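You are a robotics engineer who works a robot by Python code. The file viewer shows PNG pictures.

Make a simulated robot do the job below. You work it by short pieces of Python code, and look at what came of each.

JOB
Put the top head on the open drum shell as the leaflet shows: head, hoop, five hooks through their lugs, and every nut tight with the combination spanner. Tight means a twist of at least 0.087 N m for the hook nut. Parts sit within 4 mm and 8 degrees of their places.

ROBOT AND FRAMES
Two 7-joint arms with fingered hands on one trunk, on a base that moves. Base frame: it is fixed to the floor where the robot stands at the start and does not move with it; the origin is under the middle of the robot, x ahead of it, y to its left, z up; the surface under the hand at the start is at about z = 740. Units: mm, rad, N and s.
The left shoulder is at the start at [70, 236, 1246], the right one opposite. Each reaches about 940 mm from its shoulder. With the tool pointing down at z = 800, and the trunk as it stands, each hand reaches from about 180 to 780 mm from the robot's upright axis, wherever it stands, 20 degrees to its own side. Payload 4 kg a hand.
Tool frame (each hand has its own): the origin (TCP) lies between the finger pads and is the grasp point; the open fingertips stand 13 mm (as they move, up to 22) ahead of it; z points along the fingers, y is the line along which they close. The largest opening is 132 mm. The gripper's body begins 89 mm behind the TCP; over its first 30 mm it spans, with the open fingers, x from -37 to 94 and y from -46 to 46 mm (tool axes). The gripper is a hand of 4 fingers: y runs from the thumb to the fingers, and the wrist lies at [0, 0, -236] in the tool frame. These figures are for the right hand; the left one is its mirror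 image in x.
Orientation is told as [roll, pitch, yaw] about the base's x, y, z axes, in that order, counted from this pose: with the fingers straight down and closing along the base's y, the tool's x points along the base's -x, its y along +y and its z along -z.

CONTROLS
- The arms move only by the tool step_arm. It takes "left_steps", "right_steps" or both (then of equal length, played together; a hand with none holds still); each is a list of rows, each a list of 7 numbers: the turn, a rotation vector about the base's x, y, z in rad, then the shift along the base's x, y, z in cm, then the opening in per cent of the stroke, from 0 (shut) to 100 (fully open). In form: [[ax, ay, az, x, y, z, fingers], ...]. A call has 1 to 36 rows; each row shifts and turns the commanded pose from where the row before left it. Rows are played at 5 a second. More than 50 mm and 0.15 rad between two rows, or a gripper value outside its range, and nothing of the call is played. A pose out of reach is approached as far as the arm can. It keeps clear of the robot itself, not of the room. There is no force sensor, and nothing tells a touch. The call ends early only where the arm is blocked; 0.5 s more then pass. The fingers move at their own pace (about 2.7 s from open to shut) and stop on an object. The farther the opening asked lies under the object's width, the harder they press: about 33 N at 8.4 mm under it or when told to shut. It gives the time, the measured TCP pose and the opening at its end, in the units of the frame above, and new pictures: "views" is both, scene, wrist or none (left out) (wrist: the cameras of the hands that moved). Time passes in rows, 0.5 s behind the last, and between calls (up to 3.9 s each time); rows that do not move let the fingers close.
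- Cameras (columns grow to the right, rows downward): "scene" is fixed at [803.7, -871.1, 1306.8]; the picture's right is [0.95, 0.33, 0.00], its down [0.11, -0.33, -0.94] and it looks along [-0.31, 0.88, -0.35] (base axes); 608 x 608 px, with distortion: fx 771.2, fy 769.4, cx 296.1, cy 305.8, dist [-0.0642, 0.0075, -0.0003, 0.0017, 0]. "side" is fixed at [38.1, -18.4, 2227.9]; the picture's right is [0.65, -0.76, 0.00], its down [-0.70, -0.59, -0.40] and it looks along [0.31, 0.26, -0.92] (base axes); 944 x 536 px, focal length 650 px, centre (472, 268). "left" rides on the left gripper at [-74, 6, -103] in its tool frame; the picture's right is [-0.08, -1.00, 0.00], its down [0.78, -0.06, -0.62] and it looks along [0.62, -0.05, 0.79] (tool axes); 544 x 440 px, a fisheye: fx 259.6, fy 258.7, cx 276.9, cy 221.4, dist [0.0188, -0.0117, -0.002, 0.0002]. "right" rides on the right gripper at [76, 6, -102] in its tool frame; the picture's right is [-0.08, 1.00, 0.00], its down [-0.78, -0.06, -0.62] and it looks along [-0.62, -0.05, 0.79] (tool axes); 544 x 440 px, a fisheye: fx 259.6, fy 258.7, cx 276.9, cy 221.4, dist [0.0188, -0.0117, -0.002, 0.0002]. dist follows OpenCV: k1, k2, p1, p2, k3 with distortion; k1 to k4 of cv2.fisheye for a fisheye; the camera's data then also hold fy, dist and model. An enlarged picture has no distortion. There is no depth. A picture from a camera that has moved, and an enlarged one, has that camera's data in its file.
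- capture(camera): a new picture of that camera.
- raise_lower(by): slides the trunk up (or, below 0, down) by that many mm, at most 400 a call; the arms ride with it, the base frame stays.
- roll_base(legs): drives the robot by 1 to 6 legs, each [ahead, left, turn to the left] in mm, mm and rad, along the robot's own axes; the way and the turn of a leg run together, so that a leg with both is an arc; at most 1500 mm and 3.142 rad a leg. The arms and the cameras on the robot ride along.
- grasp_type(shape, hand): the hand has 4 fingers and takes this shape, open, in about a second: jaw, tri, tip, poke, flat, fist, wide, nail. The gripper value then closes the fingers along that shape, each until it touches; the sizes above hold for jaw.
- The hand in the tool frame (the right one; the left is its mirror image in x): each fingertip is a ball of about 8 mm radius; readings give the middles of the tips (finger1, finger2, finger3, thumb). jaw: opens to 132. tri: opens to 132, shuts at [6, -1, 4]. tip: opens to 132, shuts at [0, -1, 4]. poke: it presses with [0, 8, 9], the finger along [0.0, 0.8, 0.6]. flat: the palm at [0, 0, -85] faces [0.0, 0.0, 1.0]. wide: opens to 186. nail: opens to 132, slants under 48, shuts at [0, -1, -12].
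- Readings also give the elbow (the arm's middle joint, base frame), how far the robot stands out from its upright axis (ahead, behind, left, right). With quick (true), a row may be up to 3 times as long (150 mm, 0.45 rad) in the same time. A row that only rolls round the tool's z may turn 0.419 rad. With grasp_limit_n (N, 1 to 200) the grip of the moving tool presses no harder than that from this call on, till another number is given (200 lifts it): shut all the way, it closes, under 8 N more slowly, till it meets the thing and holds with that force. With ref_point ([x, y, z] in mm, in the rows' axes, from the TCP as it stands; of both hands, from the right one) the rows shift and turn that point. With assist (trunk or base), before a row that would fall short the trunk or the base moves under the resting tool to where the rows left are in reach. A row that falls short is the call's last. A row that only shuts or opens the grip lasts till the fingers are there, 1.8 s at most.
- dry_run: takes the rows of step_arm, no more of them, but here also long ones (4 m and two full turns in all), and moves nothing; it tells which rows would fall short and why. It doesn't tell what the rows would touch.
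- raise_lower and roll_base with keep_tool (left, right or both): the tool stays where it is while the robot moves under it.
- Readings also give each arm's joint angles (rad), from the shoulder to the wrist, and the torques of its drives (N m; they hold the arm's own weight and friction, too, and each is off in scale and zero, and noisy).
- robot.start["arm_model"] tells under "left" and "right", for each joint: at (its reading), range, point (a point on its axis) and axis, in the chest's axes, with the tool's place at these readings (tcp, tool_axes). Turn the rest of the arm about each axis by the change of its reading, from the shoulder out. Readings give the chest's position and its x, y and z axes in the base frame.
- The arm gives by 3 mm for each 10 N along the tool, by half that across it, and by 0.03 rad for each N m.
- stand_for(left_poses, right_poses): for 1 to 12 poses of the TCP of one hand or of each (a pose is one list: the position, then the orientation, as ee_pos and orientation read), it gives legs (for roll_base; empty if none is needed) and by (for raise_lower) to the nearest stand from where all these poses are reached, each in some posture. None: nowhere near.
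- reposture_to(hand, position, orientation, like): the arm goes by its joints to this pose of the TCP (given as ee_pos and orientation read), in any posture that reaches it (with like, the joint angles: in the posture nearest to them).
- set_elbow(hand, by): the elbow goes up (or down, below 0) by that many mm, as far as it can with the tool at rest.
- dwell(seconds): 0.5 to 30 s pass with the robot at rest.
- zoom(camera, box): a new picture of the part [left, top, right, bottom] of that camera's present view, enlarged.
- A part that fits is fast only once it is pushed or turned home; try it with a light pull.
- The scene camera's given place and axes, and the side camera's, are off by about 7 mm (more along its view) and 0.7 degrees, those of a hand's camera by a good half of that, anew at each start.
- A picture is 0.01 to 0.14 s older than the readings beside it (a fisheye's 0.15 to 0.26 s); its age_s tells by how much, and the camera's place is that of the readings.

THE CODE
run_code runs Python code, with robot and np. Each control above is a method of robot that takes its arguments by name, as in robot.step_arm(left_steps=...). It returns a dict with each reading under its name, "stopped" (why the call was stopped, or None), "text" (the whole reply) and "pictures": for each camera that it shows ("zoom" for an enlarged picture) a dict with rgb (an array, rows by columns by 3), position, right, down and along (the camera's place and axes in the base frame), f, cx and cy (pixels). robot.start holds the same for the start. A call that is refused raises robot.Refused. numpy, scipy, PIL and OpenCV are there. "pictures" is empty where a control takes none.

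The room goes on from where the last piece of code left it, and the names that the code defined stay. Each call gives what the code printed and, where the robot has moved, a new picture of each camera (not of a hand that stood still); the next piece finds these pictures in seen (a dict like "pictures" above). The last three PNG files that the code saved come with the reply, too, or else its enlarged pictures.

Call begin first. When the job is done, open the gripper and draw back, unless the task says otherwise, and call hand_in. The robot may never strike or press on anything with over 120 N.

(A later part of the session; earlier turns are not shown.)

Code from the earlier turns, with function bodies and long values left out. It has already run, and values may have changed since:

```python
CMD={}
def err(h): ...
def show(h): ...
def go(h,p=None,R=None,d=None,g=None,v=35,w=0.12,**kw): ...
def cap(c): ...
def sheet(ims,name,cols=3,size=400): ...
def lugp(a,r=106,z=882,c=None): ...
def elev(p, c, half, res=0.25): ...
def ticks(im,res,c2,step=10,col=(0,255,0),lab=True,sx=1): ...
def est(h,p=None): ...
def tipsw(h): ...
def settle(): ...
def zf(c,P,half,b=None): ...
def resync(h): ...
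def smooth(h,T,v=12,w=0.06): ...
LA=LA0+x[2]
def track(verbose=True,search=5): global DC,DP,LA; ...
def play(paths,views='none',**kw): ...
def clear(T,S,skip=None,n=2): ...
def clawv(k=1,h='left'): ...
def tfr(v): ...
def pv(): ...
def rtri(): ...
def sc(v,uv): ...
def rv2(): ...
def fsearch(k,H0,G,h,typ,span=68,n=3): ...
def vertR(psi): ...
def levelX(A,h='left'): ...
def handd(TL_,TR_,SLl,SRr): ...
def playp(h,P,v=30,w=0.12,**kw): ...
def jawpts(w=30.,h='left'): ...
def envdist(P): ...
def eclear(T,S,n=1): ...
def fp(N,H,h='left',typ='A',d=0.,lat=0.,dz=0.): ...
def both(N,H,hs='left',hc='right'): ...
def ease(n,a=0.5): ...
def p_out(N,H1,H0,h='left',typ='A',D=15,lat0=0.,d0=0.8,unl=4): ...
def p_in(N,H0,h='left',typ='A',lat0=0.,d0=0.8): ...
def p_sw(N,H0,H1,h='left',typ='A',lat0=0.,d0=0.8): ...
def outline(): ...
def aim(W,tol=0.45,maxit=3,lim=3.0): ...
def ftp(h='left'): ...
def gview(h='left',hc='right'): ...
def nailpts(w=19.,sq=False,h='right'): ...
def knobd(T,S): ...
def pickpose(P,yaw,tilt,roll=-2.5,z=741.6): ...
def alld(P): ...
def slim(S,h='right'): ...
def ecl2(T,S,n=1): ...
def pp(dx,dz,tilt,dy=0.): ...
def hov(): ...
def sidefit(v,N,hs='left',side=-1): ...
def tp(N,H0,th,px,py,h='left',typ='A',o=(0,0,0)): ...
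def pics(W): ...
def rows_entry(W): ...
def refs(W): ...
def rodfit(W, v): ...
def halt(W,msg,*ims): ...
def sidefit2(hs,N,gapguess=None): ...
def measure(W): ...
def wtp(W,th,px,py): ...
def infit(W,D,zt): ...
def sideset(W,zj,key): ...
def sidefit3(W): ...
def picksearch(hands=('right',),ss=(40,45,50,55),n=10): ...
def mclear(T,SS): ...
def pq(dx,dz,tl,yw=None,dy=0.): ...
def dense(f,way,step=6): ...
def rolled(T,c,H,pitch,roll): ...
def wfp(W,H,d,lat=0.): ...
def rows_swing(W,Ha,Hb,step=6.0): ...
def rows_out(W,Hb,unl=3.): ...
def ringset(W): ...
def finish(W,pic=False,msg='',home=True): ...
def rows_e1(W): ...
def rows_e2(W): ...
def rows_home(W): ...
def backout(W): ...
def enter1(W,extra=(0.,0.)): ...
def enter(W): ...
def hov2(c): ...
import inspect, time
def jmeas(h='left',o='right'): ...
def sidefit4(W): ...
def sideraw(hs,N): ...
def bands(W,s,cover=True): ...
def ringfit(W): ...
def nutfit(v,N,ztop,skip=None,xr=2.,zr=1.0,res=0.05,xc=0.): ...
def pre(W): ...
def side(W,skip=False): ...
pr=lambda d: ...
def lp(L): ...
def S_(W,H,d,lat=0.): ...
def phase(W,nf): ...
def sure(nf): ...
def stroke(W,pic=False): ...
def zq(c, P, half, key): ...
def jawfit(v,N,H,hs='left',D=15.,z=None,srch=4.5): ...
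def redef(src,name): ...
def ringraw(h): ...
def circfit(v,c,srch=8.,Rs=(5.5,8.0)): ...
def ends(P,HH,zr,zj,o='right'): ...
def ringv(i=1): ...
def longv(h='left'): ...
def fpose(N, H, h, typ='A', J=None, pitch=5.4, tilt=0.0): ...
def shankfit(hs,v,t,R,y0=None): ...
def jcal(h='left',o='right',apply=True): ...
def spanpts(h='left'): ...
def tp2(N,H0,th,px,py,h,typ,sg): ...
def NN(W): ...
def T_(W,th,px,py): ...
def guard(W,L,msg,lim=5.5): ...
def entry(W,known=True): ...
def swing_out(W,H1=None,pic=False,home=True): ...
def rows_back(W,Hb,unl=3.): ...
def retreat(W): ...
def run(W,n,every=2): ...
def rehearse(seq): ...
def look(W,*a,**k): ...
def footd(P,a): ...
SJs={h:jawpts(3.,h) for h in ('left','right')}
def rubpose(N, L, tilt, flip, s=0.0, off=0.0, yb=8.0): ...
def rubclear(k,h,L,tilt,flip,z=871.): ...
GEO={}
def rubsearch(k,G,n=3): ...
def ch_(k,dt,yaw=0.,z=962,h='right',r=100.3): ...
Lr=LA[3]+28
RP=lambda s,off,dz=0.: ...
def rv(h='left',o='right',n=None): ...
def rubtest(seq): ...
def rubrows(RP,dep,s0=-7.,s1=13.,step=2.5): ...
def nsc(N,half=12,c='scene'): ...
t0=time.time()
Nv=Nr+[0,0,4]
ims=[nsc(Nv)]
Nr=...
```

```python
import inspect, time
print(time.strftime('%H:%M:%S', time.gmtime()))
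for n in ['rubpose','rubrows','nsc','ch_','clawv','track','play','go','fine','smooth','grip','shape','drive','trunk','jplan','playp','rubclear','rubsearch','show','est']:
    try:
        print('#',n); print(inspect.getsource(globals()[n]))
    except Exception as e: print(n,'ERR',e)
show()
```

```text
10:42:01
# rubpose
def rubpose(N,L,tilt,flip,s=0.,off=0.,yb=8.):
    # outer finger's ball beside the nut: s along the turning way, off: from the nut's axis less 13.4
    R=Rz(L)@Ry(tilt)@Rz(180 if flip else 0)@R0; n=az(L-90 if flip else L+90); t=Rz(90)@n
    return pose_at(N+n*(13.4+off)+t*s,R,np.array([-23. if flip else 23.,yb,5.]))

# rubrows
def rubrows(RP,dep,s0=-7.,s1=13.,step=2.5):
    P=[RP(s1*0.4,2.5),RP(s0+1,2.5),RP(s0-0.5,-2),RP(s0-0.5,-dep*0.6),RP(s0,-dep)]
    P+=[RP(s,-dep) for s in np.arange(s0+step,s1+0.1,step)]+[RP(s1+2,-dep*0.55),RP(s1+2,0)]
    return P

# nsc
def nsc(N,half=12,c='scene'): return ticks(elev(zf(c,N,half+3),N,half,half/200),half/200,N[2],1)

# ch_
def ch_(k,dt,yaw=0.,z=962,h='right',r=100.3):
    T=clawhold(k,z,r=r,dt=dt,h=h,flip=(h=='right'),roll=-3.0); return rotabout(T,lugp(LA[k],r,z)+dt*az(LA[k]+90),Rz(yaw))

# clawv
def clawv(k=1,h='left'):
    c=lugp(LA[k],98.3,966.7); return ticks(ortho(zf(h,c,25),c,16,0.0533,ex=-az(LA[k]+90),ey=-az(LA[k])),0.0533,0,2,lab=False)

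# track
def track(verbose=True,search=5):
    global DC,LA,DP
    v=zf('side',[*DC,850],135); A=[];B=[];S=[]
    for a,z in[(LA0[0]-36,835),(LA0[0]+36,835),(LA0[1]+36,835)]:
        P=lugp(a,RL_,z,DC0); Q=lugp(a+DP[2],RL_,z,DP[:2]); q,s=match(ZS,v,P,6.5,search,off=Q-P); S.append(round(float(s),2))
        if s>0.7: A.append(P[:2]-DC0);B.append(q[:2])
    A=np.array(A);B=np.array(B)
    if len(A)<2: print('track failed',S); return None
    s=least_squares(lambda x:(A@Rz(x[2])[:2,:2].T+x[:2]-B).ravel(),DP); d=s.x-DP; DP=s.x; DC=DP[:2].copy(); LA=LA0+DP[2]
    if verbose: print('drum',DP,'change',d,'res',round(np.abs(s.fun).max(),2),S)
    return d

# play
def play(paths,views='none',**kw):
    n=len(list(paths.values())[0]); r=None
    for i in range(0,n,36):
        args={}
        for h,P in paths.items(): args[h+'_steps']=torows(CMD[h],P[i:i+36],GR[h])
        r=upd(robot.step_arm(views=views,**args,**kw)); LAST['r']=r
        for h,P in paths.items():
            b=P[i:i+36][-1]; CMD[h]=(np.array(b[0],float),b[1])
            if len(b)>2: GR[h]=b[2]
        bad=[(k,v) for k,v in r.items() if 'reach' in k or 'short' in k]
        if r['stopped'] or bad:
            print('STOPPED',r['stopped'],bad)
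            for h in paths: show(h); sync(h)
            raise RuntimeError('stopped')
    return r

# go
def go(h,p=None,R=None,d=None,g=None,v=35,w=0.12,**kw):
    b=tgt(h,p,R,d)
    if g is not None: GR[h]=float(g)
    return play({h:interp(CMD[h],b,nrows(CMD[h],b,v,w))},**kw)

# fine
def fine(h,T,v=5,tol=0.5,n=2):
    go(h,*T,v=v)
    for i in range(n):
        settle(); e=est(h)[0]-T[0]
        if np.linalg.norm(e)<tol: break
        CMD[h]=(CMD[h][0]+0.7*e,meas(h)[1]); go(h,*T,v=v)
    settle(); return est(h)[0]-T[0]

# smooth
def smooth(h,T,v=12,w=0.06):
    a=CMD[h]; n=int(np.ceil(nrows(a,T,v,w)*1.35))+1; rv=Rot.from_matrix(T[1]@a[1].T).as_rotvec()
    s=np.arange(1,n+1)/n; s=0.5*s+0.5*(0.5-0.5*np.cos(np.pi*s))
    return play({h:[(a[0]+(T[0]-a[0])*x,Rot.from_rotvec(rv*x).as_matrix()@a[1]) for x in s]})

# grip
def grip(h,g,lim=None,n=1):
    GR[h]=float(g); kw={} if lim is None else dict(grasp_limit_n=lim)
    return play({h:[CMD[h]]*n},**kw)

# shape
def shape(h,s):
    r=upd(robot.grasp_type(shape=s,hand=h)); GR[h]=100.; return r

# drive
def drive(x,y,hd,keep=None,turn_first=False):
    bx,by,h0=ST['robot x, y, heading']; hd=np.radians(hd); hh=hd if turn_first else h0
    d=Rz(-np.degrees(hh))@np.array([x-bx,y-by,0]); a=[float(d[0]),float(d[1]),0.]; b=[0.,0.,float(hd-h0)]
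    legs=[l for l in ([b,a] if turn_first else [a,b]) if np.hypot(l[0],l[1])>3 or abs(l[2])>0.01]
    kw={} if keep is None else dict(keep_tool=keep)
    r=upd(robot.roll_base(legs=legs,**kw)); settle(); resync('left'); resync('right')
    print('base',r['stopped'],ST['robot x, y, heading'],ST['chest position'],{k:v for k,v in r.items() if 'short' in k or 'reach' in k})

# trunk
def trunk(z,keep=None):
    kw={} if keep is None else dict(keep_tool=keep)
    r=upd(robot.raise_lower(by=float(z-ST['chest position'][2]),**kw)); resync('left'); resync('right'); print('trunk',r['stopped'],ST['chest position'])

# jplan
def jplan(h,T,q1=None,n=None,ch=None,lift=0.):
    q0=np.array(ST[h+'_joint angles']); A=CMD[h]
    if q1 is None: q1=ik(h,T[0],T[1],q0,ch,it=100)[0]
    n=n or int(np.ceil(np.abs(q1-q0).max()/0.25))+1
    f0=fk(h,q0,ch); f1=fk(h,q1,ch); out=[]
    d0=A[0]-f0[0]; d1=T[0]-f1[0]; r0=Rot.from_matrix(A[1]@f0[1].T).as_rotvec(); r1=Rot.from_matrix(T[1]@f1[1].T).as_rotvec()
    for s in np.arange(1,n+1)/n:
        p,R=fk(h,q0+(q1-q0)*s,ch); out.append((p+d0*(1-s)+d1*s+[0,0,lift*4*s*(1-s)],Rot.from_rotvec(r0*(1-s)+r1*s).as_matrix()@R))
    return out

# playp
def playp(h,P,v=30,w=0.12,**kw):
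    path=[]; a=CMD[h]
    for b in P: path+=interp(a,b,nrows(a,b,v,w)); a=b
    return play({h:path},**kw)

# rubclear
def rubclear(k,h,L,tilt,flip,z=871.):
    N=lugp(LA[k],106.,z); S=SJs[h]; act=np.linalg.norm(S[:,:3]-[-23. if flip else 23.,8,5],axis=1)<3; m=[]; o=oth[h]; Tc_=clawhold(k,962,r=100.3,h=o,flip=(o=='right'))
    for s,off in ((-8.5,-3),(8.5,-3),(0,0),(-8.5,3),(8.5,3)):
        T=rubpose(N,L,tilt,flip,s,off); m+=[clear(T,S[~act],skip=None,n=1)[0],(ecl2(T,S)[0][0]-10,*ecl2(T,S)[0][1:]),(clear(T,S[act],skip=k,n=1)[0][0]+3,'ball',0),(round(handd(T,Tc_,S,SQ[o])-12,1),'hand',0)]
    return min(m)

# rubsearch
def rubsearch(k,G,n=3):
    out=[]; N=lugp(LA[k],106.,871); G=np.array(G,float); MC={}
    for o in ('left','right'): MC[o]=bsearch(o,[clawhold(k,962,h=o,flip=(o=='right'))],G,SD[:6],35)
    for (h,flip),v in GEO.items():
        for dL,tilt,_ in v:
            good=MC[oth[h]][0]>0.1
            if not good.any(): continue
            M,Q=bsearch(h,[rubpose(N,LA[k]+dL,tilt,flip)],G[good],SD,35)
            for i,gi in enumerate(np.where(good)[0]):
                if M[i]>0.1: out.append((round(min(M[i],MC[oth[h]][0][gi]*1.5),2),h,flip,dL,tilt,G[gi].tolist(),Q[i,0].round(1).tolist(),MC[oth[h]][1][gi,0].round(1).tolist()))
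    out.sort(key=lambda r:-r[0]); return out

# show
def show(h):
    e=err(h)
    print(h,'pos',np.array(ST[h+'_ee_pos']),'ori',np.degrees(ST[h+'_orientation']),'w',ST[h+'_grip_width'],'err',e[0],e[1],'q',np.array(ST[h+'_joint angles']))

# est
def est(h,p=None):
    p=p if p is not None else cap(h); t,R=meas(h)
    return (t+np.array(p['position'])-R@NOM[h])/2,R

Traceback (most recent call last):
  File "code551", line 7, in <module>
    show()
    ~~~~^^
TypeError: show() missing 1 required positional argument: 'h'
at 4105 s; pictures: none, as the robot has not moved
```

```python
show('left');show('right');track()
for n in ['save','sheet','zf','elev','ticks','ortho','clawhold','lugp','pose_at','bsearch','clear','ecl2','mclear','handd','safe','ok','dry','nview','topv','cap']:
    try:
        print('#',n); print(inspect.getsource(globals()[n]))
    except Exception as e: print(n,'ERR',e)
print(Nr,Lr,GEO)
```

```text
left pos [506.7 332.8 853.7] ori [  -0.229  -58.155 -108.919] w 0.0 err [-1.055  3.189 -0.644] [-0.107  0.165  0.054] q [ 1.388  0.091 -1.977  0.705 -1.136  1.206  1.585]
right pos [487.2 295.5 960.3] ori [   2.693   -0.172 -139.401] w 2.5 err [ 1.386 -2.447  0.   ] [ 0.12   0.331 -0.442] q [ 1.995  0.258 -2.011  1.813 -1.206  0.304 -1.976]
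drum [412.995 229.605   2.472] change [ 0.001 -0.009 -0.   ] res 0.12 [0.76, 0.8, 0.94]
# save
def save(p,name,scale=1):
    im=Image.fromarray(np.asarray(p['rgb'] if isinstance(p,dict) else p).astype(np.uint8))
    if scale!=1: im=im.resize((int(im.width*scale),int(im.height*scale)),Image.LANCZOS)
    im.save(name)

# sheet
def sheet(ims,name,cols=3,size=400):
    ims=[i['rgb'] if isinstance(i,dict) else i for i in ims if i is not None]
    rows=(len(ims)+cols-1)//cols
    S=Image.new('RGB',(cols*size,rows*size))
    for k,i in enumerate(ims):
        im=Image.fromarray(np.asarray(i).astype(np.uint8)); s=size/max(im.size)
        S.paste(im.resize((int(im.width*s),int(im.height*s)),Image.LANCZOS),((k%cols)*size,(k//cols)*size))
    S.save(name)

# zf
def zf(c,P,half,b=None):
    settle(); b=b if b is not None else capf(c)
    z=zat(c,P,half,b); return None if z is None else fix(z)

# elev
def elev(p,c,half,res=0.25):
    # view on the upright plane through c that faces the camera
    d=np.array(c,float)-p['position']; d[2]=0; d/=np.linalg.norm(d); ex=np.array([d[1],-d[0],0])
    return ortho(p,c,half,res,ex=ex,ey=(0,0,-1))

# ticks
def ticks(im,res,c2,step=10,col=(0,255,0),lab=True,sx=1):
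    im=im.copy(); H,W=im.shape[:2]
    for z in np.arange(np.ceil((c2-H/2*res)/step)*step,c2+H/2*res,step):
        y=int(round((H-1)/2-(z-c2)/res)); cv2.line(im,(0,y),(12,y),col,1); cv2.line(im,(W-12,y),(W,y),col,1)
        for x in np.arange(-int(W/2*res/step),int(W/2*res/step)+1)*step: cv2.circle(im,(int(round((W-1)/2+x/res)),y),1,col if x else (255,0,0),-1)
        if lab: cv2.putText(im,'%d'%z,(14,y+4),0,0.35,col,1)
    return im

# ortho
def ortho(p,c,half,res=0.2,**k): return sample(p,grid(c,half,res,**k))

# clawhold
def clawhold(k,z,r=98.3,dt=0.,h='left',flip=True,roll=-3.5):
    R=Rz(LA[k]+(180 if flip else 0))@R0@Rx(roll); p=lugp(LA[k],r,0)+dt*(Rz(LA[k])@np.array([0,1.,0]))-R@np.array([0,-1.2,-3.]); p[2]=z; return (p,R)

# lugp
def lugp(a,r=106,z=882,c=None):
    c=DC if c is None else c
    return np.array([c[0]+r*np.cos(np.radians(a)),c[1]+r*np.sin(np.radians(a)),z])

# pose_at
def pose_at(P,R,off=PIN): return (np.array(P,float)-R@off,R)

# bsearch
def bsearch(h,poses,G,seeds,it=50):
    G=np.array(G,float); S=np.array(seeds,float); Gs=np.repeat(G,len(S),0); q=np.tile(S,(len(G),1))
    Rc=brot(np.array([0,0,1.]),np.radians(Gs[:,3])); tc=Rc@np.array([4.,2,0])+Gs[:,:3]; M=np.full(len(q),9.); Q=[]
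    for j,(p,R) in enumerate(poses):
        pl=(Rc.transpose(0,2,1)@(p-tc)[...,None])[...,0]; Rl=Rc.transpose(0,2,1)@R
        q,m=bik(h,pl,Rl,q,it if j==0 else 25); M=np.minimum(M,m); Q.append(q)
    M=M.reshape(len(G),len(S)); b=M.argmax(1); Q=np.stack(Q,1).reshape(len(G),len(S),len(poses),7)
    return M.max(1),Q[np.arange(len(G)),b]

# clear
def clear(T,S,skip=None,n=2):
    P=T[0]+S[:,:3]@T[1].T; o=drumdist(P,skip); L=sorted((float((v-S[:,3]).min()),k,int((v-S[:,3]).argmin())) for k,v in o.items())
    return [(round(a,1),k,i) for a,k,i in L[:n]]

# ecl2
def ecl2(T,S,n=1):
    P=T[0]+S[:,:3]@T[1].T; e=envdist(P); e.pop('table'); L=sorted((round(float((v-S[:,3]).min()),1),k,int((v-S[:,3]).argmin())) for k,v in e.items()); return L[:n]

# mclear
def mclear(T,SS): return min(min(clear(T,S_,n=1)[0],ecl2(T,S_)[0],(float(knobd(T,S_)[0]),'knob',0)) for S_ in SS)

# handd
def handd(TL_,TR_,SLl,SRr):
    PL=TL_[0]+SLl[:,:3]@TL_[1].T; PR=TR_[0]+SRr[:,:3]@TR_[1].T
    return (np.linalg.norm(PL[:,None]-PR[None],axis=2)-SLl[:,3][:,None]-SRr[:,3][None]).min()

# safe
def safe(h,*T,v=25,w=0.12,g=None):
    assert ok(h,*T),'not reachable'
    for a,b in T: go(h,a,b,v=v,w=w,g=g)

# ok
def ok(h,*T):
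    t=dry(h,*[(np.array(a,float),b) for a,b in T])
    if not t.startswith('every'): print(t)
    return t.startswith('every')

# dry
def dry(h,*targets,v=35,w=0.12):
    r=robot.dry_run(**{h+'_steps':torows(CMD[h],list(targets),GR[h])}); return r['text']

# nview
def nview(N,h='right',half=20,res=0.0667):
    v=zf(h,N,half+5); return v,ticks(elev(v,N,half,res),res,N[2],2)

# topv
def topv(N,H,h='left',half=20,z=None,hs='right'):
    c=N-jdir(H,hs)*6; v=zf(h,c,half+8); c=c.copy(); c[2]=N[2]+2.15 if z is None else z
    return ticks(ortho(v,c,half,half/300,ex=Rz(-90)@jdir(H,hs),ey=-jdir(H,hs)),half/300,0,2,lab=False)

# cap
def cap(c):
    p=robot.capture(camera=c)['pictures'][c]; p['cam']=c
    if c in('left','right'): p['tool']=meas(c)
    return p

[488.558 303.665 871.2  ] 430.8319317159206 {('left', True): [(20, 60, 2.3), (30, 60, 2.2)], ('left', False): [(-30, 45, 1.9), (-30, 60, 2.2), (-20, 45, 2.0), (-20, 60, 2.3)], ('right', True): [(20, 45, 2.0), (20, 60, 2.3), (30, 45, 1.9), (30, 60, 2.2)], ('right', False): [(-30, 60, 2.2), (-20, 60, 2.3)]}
at 4105 s; pictures: 9070_zoom.png
```

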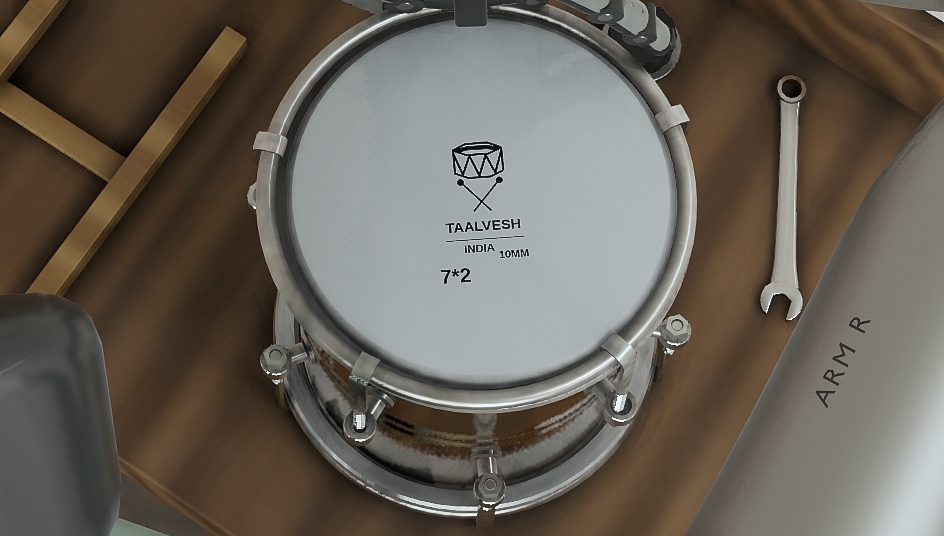

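```python
sc=cap('scene'); sd=cap('side')
sheet([sc,sd,cap('left'),cap('right')],'a.png',2,600)
N3=lugp(LA[3],106,877)
sheet([nsc(N3),clawv(3,'right'),nsc(lugp(LA[2],106,877)),nsc(lugp(LA[1],106,877))],'b.png',2,600)
```

```text
at 4105 s; pictures: a.png, b.png
```

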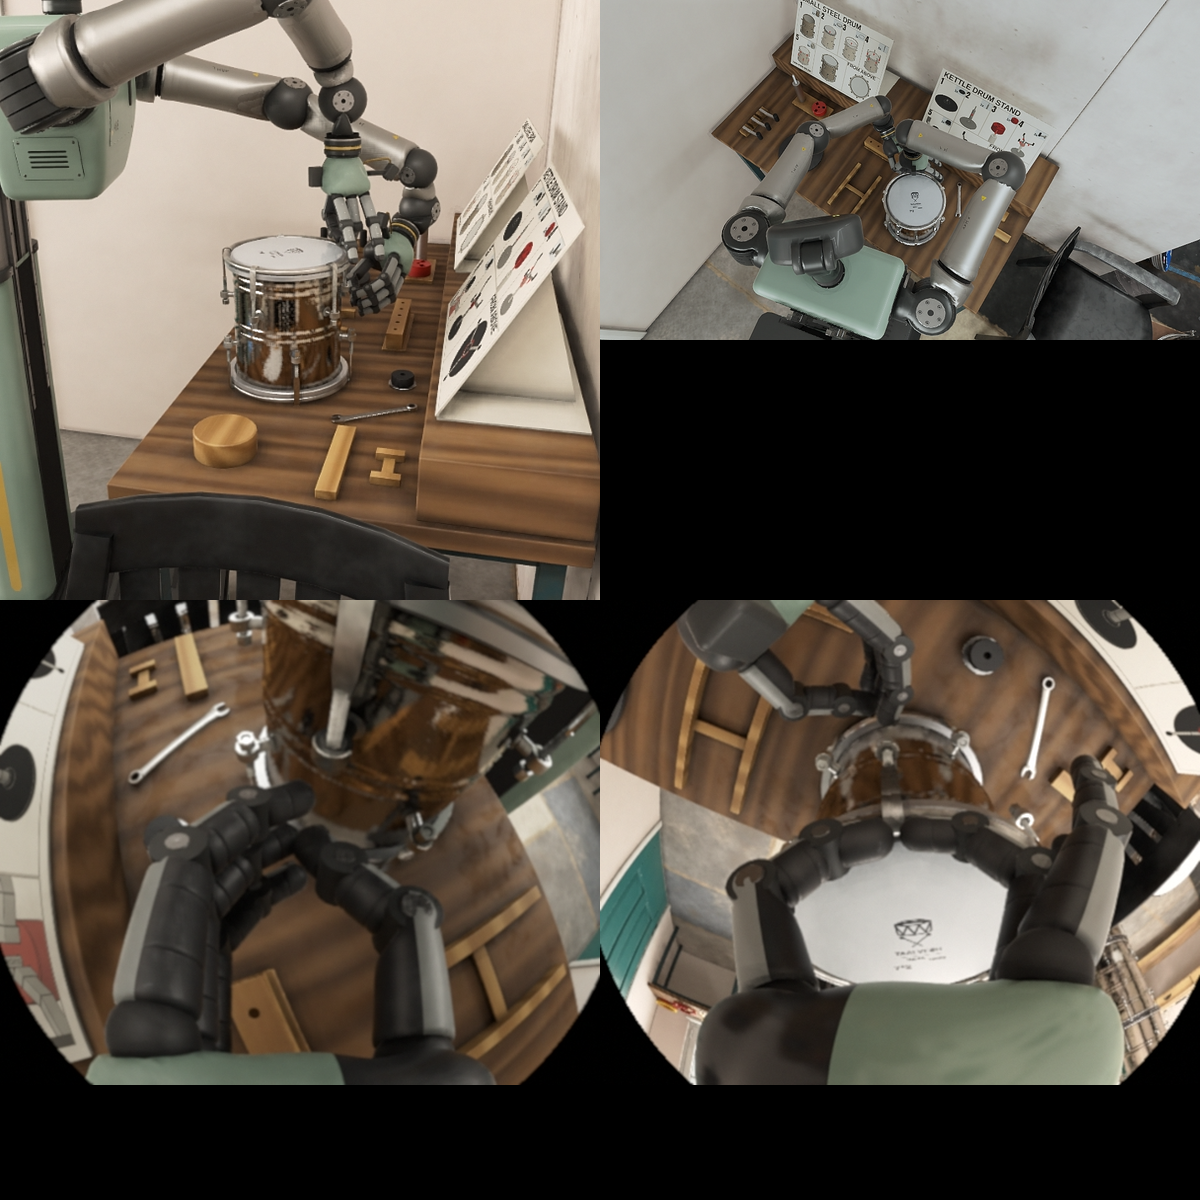

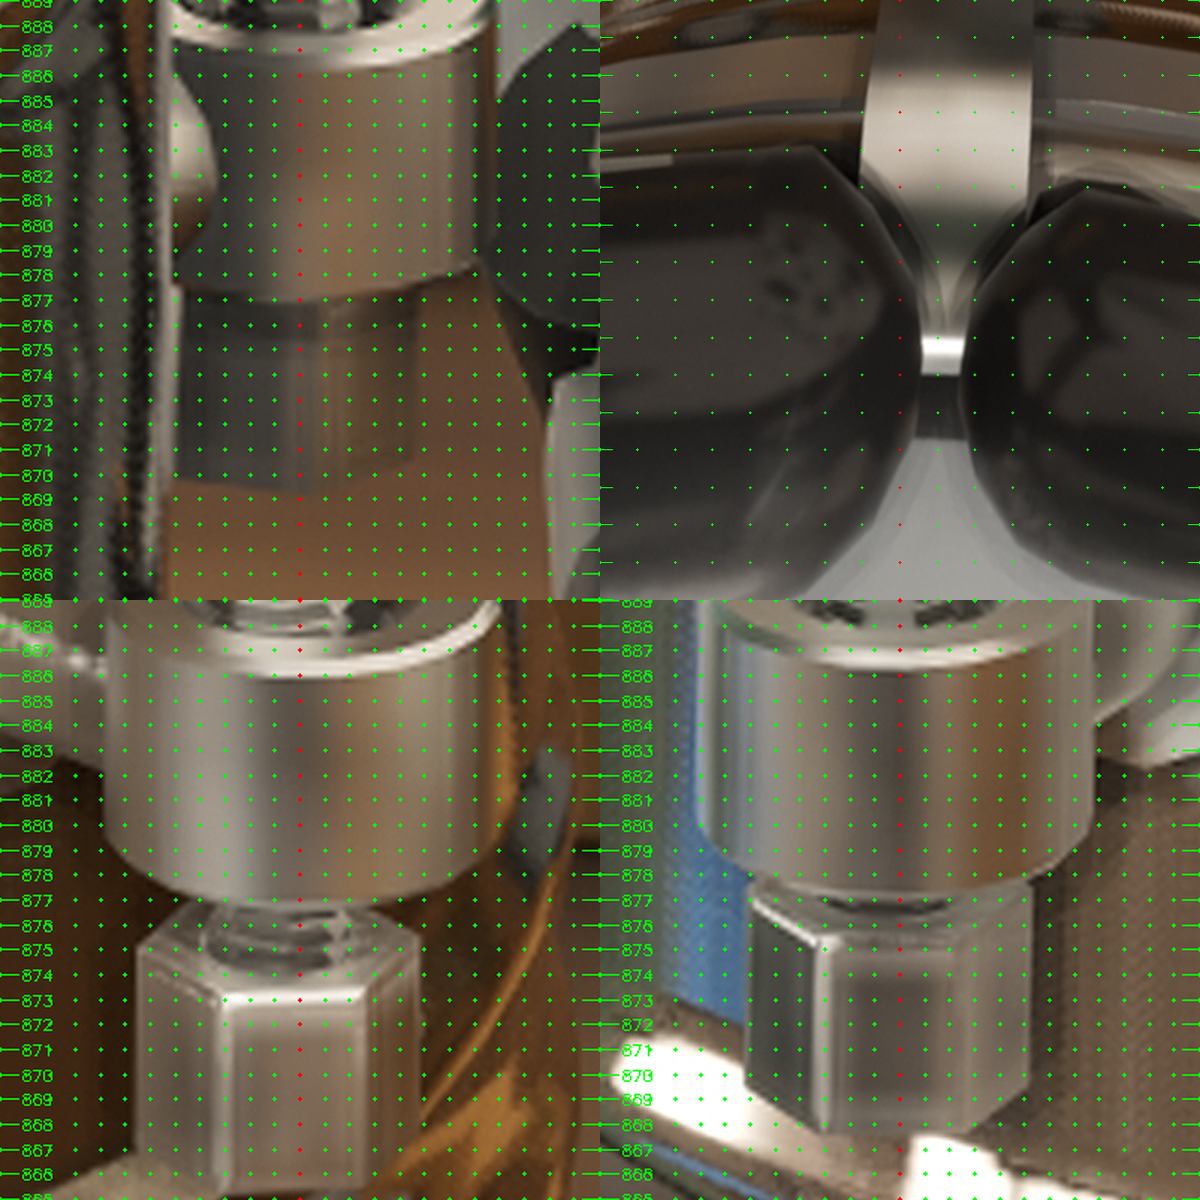

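```python
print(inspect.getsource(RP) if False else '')
go('left',*RP(12,5),v=8); settle(); show('left')
go('right',*ch_(3,0.3,-3,z=962.3),v=3); settle(); show('right')
track()
sheet([nsc(N3),clawv(3,'right')],'b.png',2,600)
```

```text
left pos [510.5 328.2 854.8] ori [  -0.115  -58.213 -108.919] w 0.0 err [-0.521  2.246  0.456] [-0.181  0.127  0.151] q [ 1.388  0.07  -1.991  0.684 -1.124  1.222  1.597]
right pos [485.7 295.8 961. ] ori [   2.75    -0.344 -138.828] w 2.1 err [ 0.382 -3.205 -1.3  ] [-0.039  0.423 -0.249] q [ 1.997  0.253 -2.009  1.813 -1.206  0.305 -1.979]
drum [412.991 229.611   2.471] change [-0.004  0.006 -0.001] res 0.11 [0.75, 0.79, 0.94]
at 4108 s; pictures: scene, left, side, b.png
```

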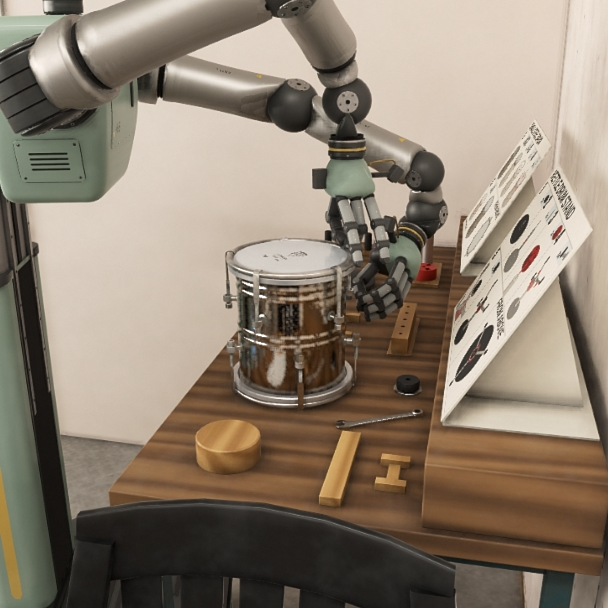

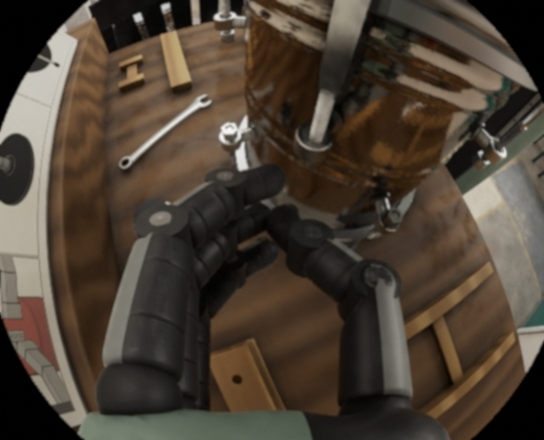

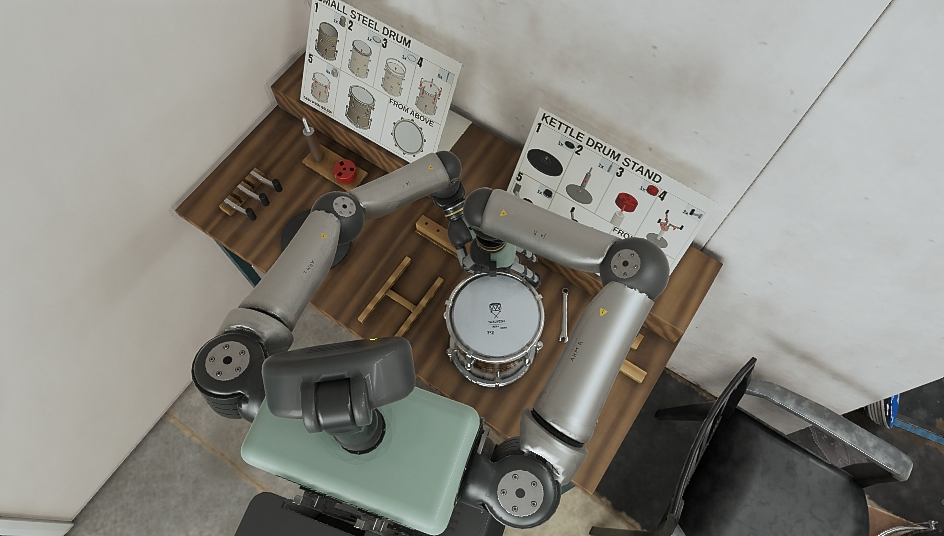

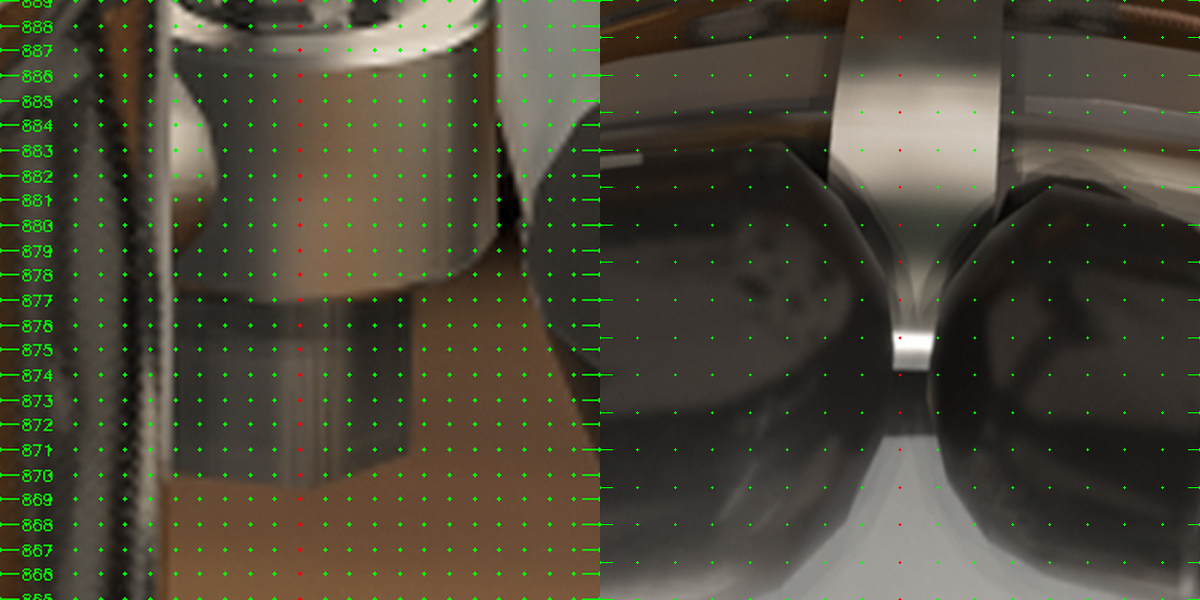

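```python
resync('left');resync('right')
print(err('left'),err('right'))
go('right',d=[0,0,-0.8],v=3); settle(); show('right')
ims=[nsc(N3)]
go('left',*RP(10,3),v=8)
for i in range(2):
    play({'left':rubrows(RP,12)}); track(); Nr=lugp(LA[3],105.8,871.2); ims.append(nsc(N3))
ims.append(clawv(3,'right'))
show('left');show('right')
sheet(ims,'b.png',2,600)
```

```text
(array([-0.152, -0.388, -0.003]), array([0., 0., 0.])) (array([-1.137, -0.889, -0.082]), array([0., 0., 0.]))
right pos [485.7 295.8 961. ] ori [   2.75    -0.344 -138.828] w 2.1 err [-1.137 -0.889  0.718] [0. 0. 0.] q [ 1.997  0.253 -2.009  1.813 -1.206  0.305 -1.979]
drum [412.952 230.611   3.052] change [-0.039  1.001  0.58 ] res 0.08 [0.7, 0.75, 0.93]
drum [412.933 230.701   3.105] change [-0.018  0.09   0.054] res 0.08 [0.7, 0.76, 0.94]
left pos [504.7 333.4 854.6] ori [   0.229  -58.041 -109.492] w 0.0 err [-1.789  1.213  0.256] [-0.079 -0.101 -0.13 ] q [ 1.386  0.086 -1.967  0.698 -1.171  1.196  1.55 ]
right pos [484.5 296.6 962.9] ori [   2.578   -0.172 -138.942] w 1.0 err [-2.337 -0.089  2.618] [ 0.243 -0.016 -0.115] q [ 1.997  0.255 -2.007  1.813 -1.206  0.307 -1.981]
at 4117 s; pictures: scene, left, side, b.png
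```

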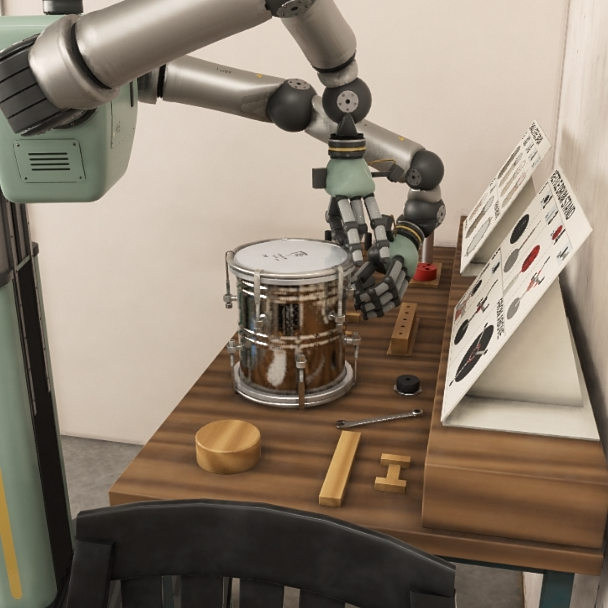

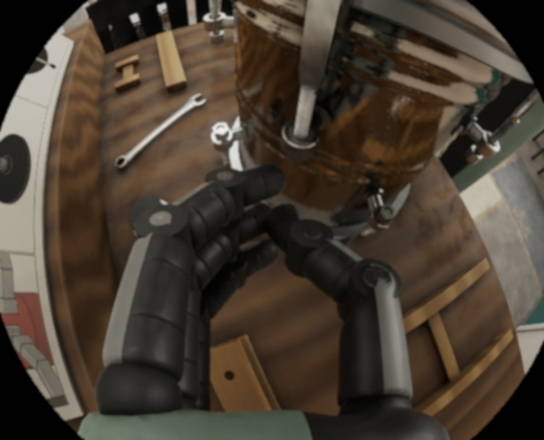

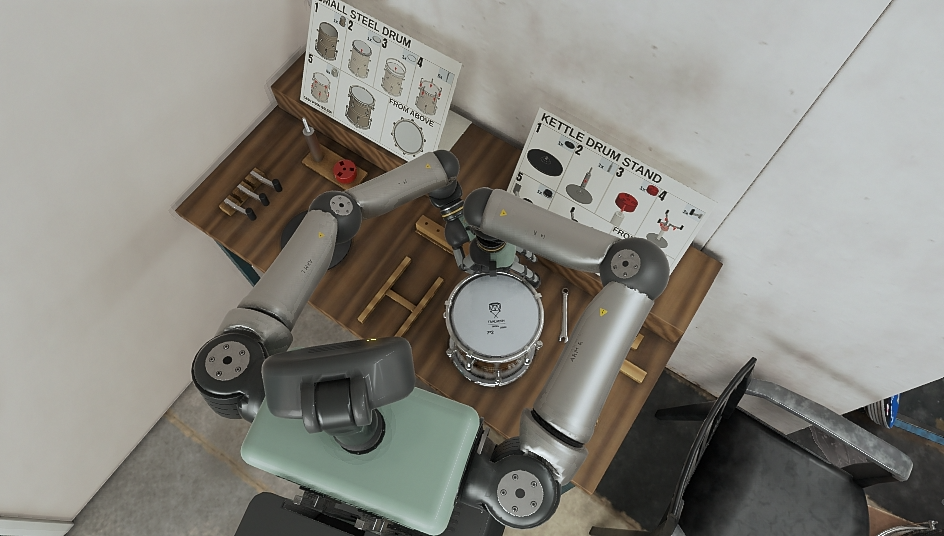

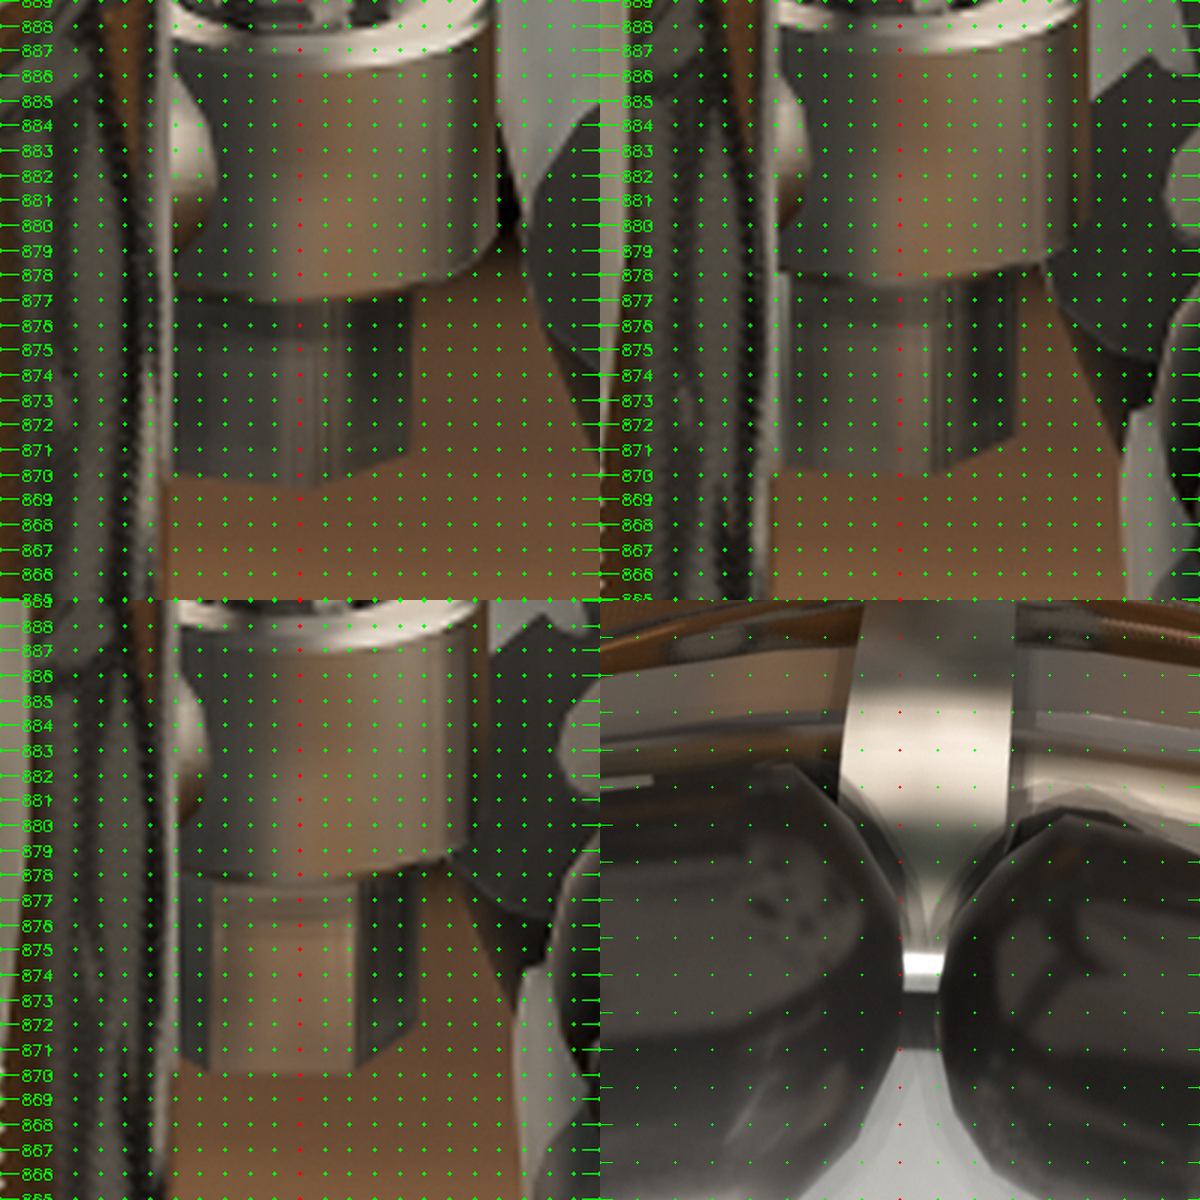

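```python
ims=[]
for i in range(4):
    play({'left':rubrows(RP,11.5)}); track(); Nr=lugp(LA[3],105.8,871.2); ims.append(nsc(lugp(LA[3],106,877)))
show('left');show('right')
sheet(ims,'b.png',2,600)
```

```text
drum [412.935 230.734   3.126] change [0.002 0.033 0.02 ] res 0.1 [0.7, 0.75, 0.94]
drum [412.89  230.981   3.261] change [-0.045  0.247  0.135] res 0.09 [0.7, 0.74, 0.93]
drum [412.821 231.136   3.334] change [-0.069  0.155  0.073] res 0.16 [0.72, 0.75, 0.94]
drum [412.935 231.147   3.276] change [ 0.114  0.011 -0.058] res 0.07 [0.69, 0.72, 0.94]
left pos [501.8 333.2 851.5] ori [   0.229  -58.041 -109.492] w 0.0 err [-4.189  0.121 -2.844] [-0.079 -0.101 -0.13 ] q [ 1.384  0.106 -1.957  0.731 -1.15   1.178  1.573]
right pos [484.5 296.8 962.6] ori [   2.75    -0.229 -138.885] w 1.4 err [-2.337  0.111  2.318] [ 0.075 -0.086 -0.057] q [ 1.997  0.253 -2.007  1.813 -1.206  0.307 -1.981]
at 4133 s; pictures: scene, side, b.png
```

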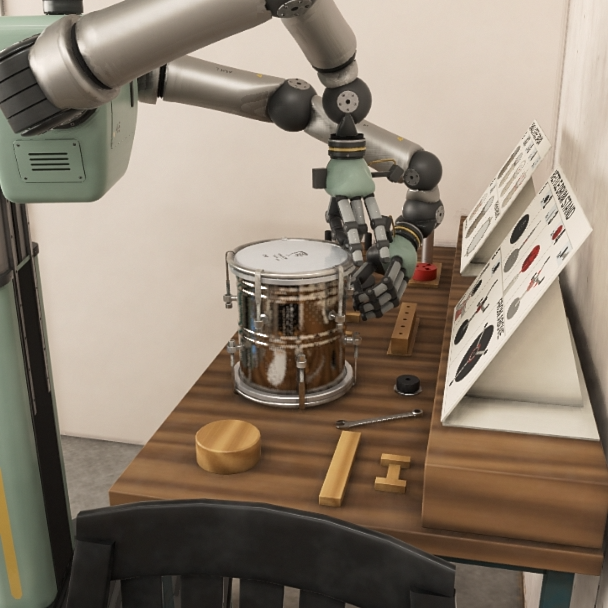

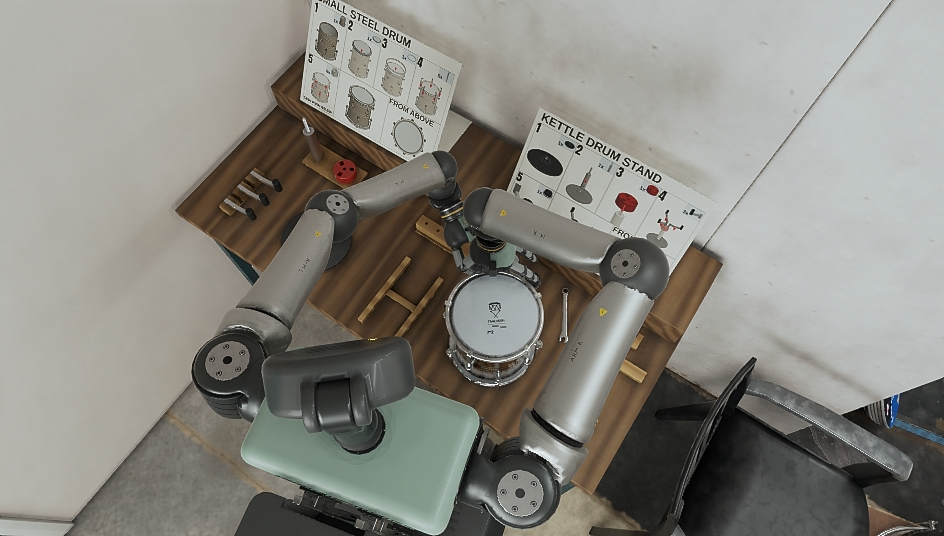

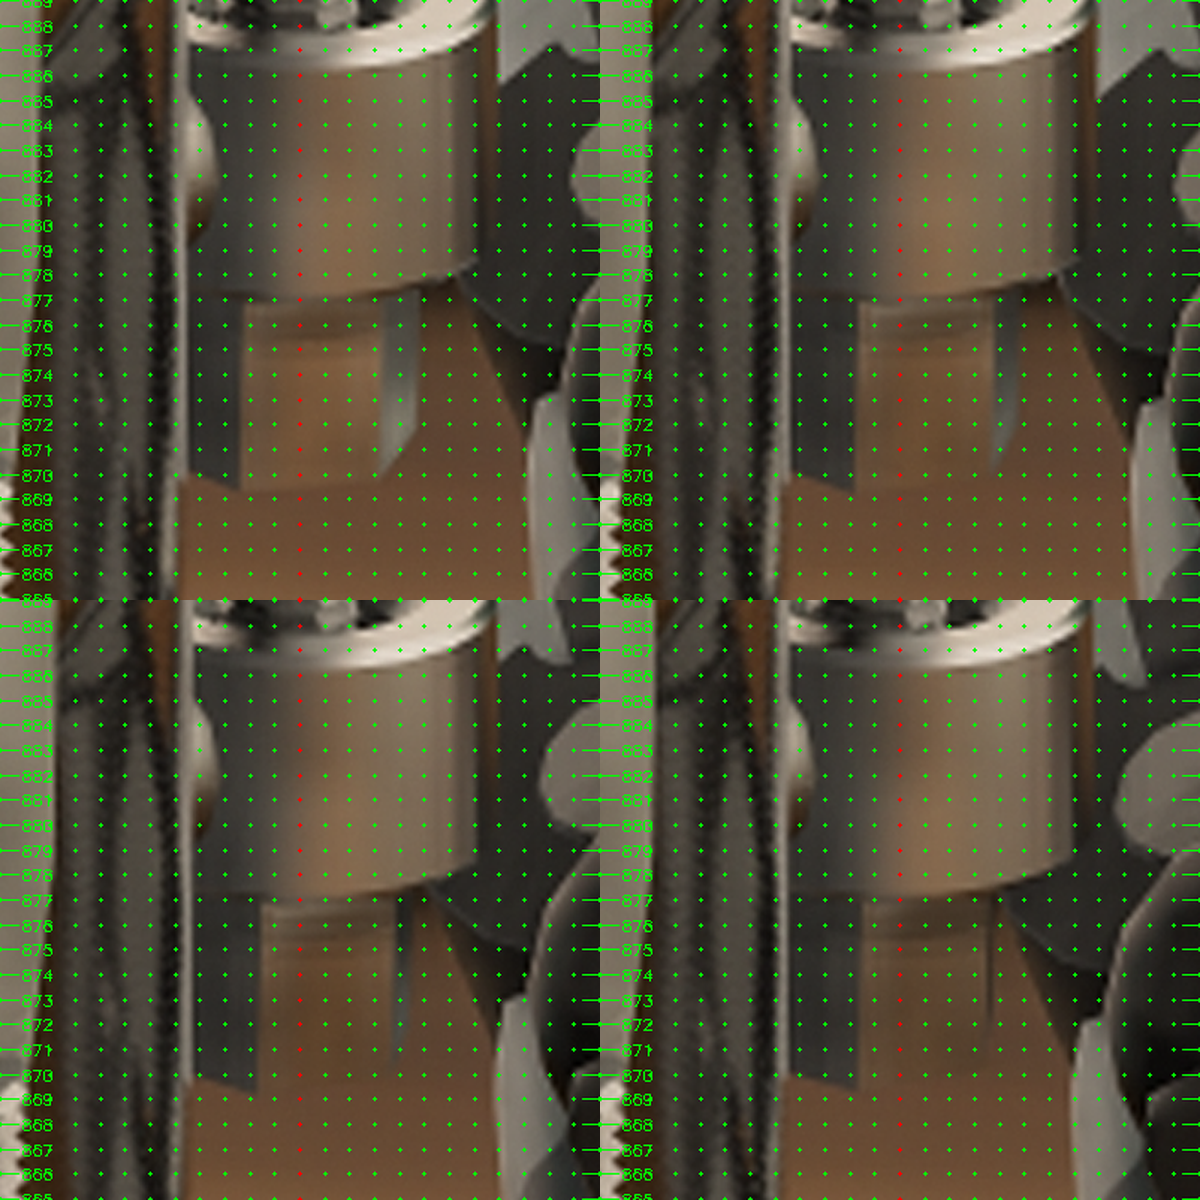

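```python
go('left',*RP(12,5),v=8); resync('left'); print(CMD['left'][0]-RP(12,5)[0])
ims=[]
for i in range(2):
    go('left',*RP(10,4),v=8)
    play({'left':rubrows(RP,12)+[RP(14,3)]}); track(); Nr=lugp(LA[3],105.8,871.2); ims.append(nsc(lugp(LA[3],106,877)))
    a=CMD['left'][0].copy(); resync('left'); print('drift',CMD['left'][0]-a)
show('left');show('right')
sheet(ims,'b.png',2,600)
```

```text
[-2.207  1.167 -1.023]
drum [412.885 231.145   3.302] change [-0.05  -0.002  0.026] res 0.08 [0.69, 0.73, 0.94]
drift [-0.024  1.471  1.477]
drum [412.879 231.143   3.303] change [-0.006 -0.002  0.   ] res 0.07 [0.69, 0.73, 0.94]
drift [ 0.784 -0.479 -0.614]
left pos [509.  330.9 853.6] ori [  -0.172  -58.041 -109.206] w 0.0 err [-0.384  0.261 -0.131] [0. 0. 0.] q [ 1.388  0.061 -1.997  0.667 -1.155  1.225  1.56 ]
right pos [484.5 296.9 962.5] ori [   2.693   -0.344 -138.942] w 1.4 err [-2.337  0.211  2.218] [ 0.043  0.038 -0.115] q [ 1.997  0.253 -2.007  1.813 -1.206  0.307 -1.981]
at 4144 s; pictures: scene, left, side, b.png
```

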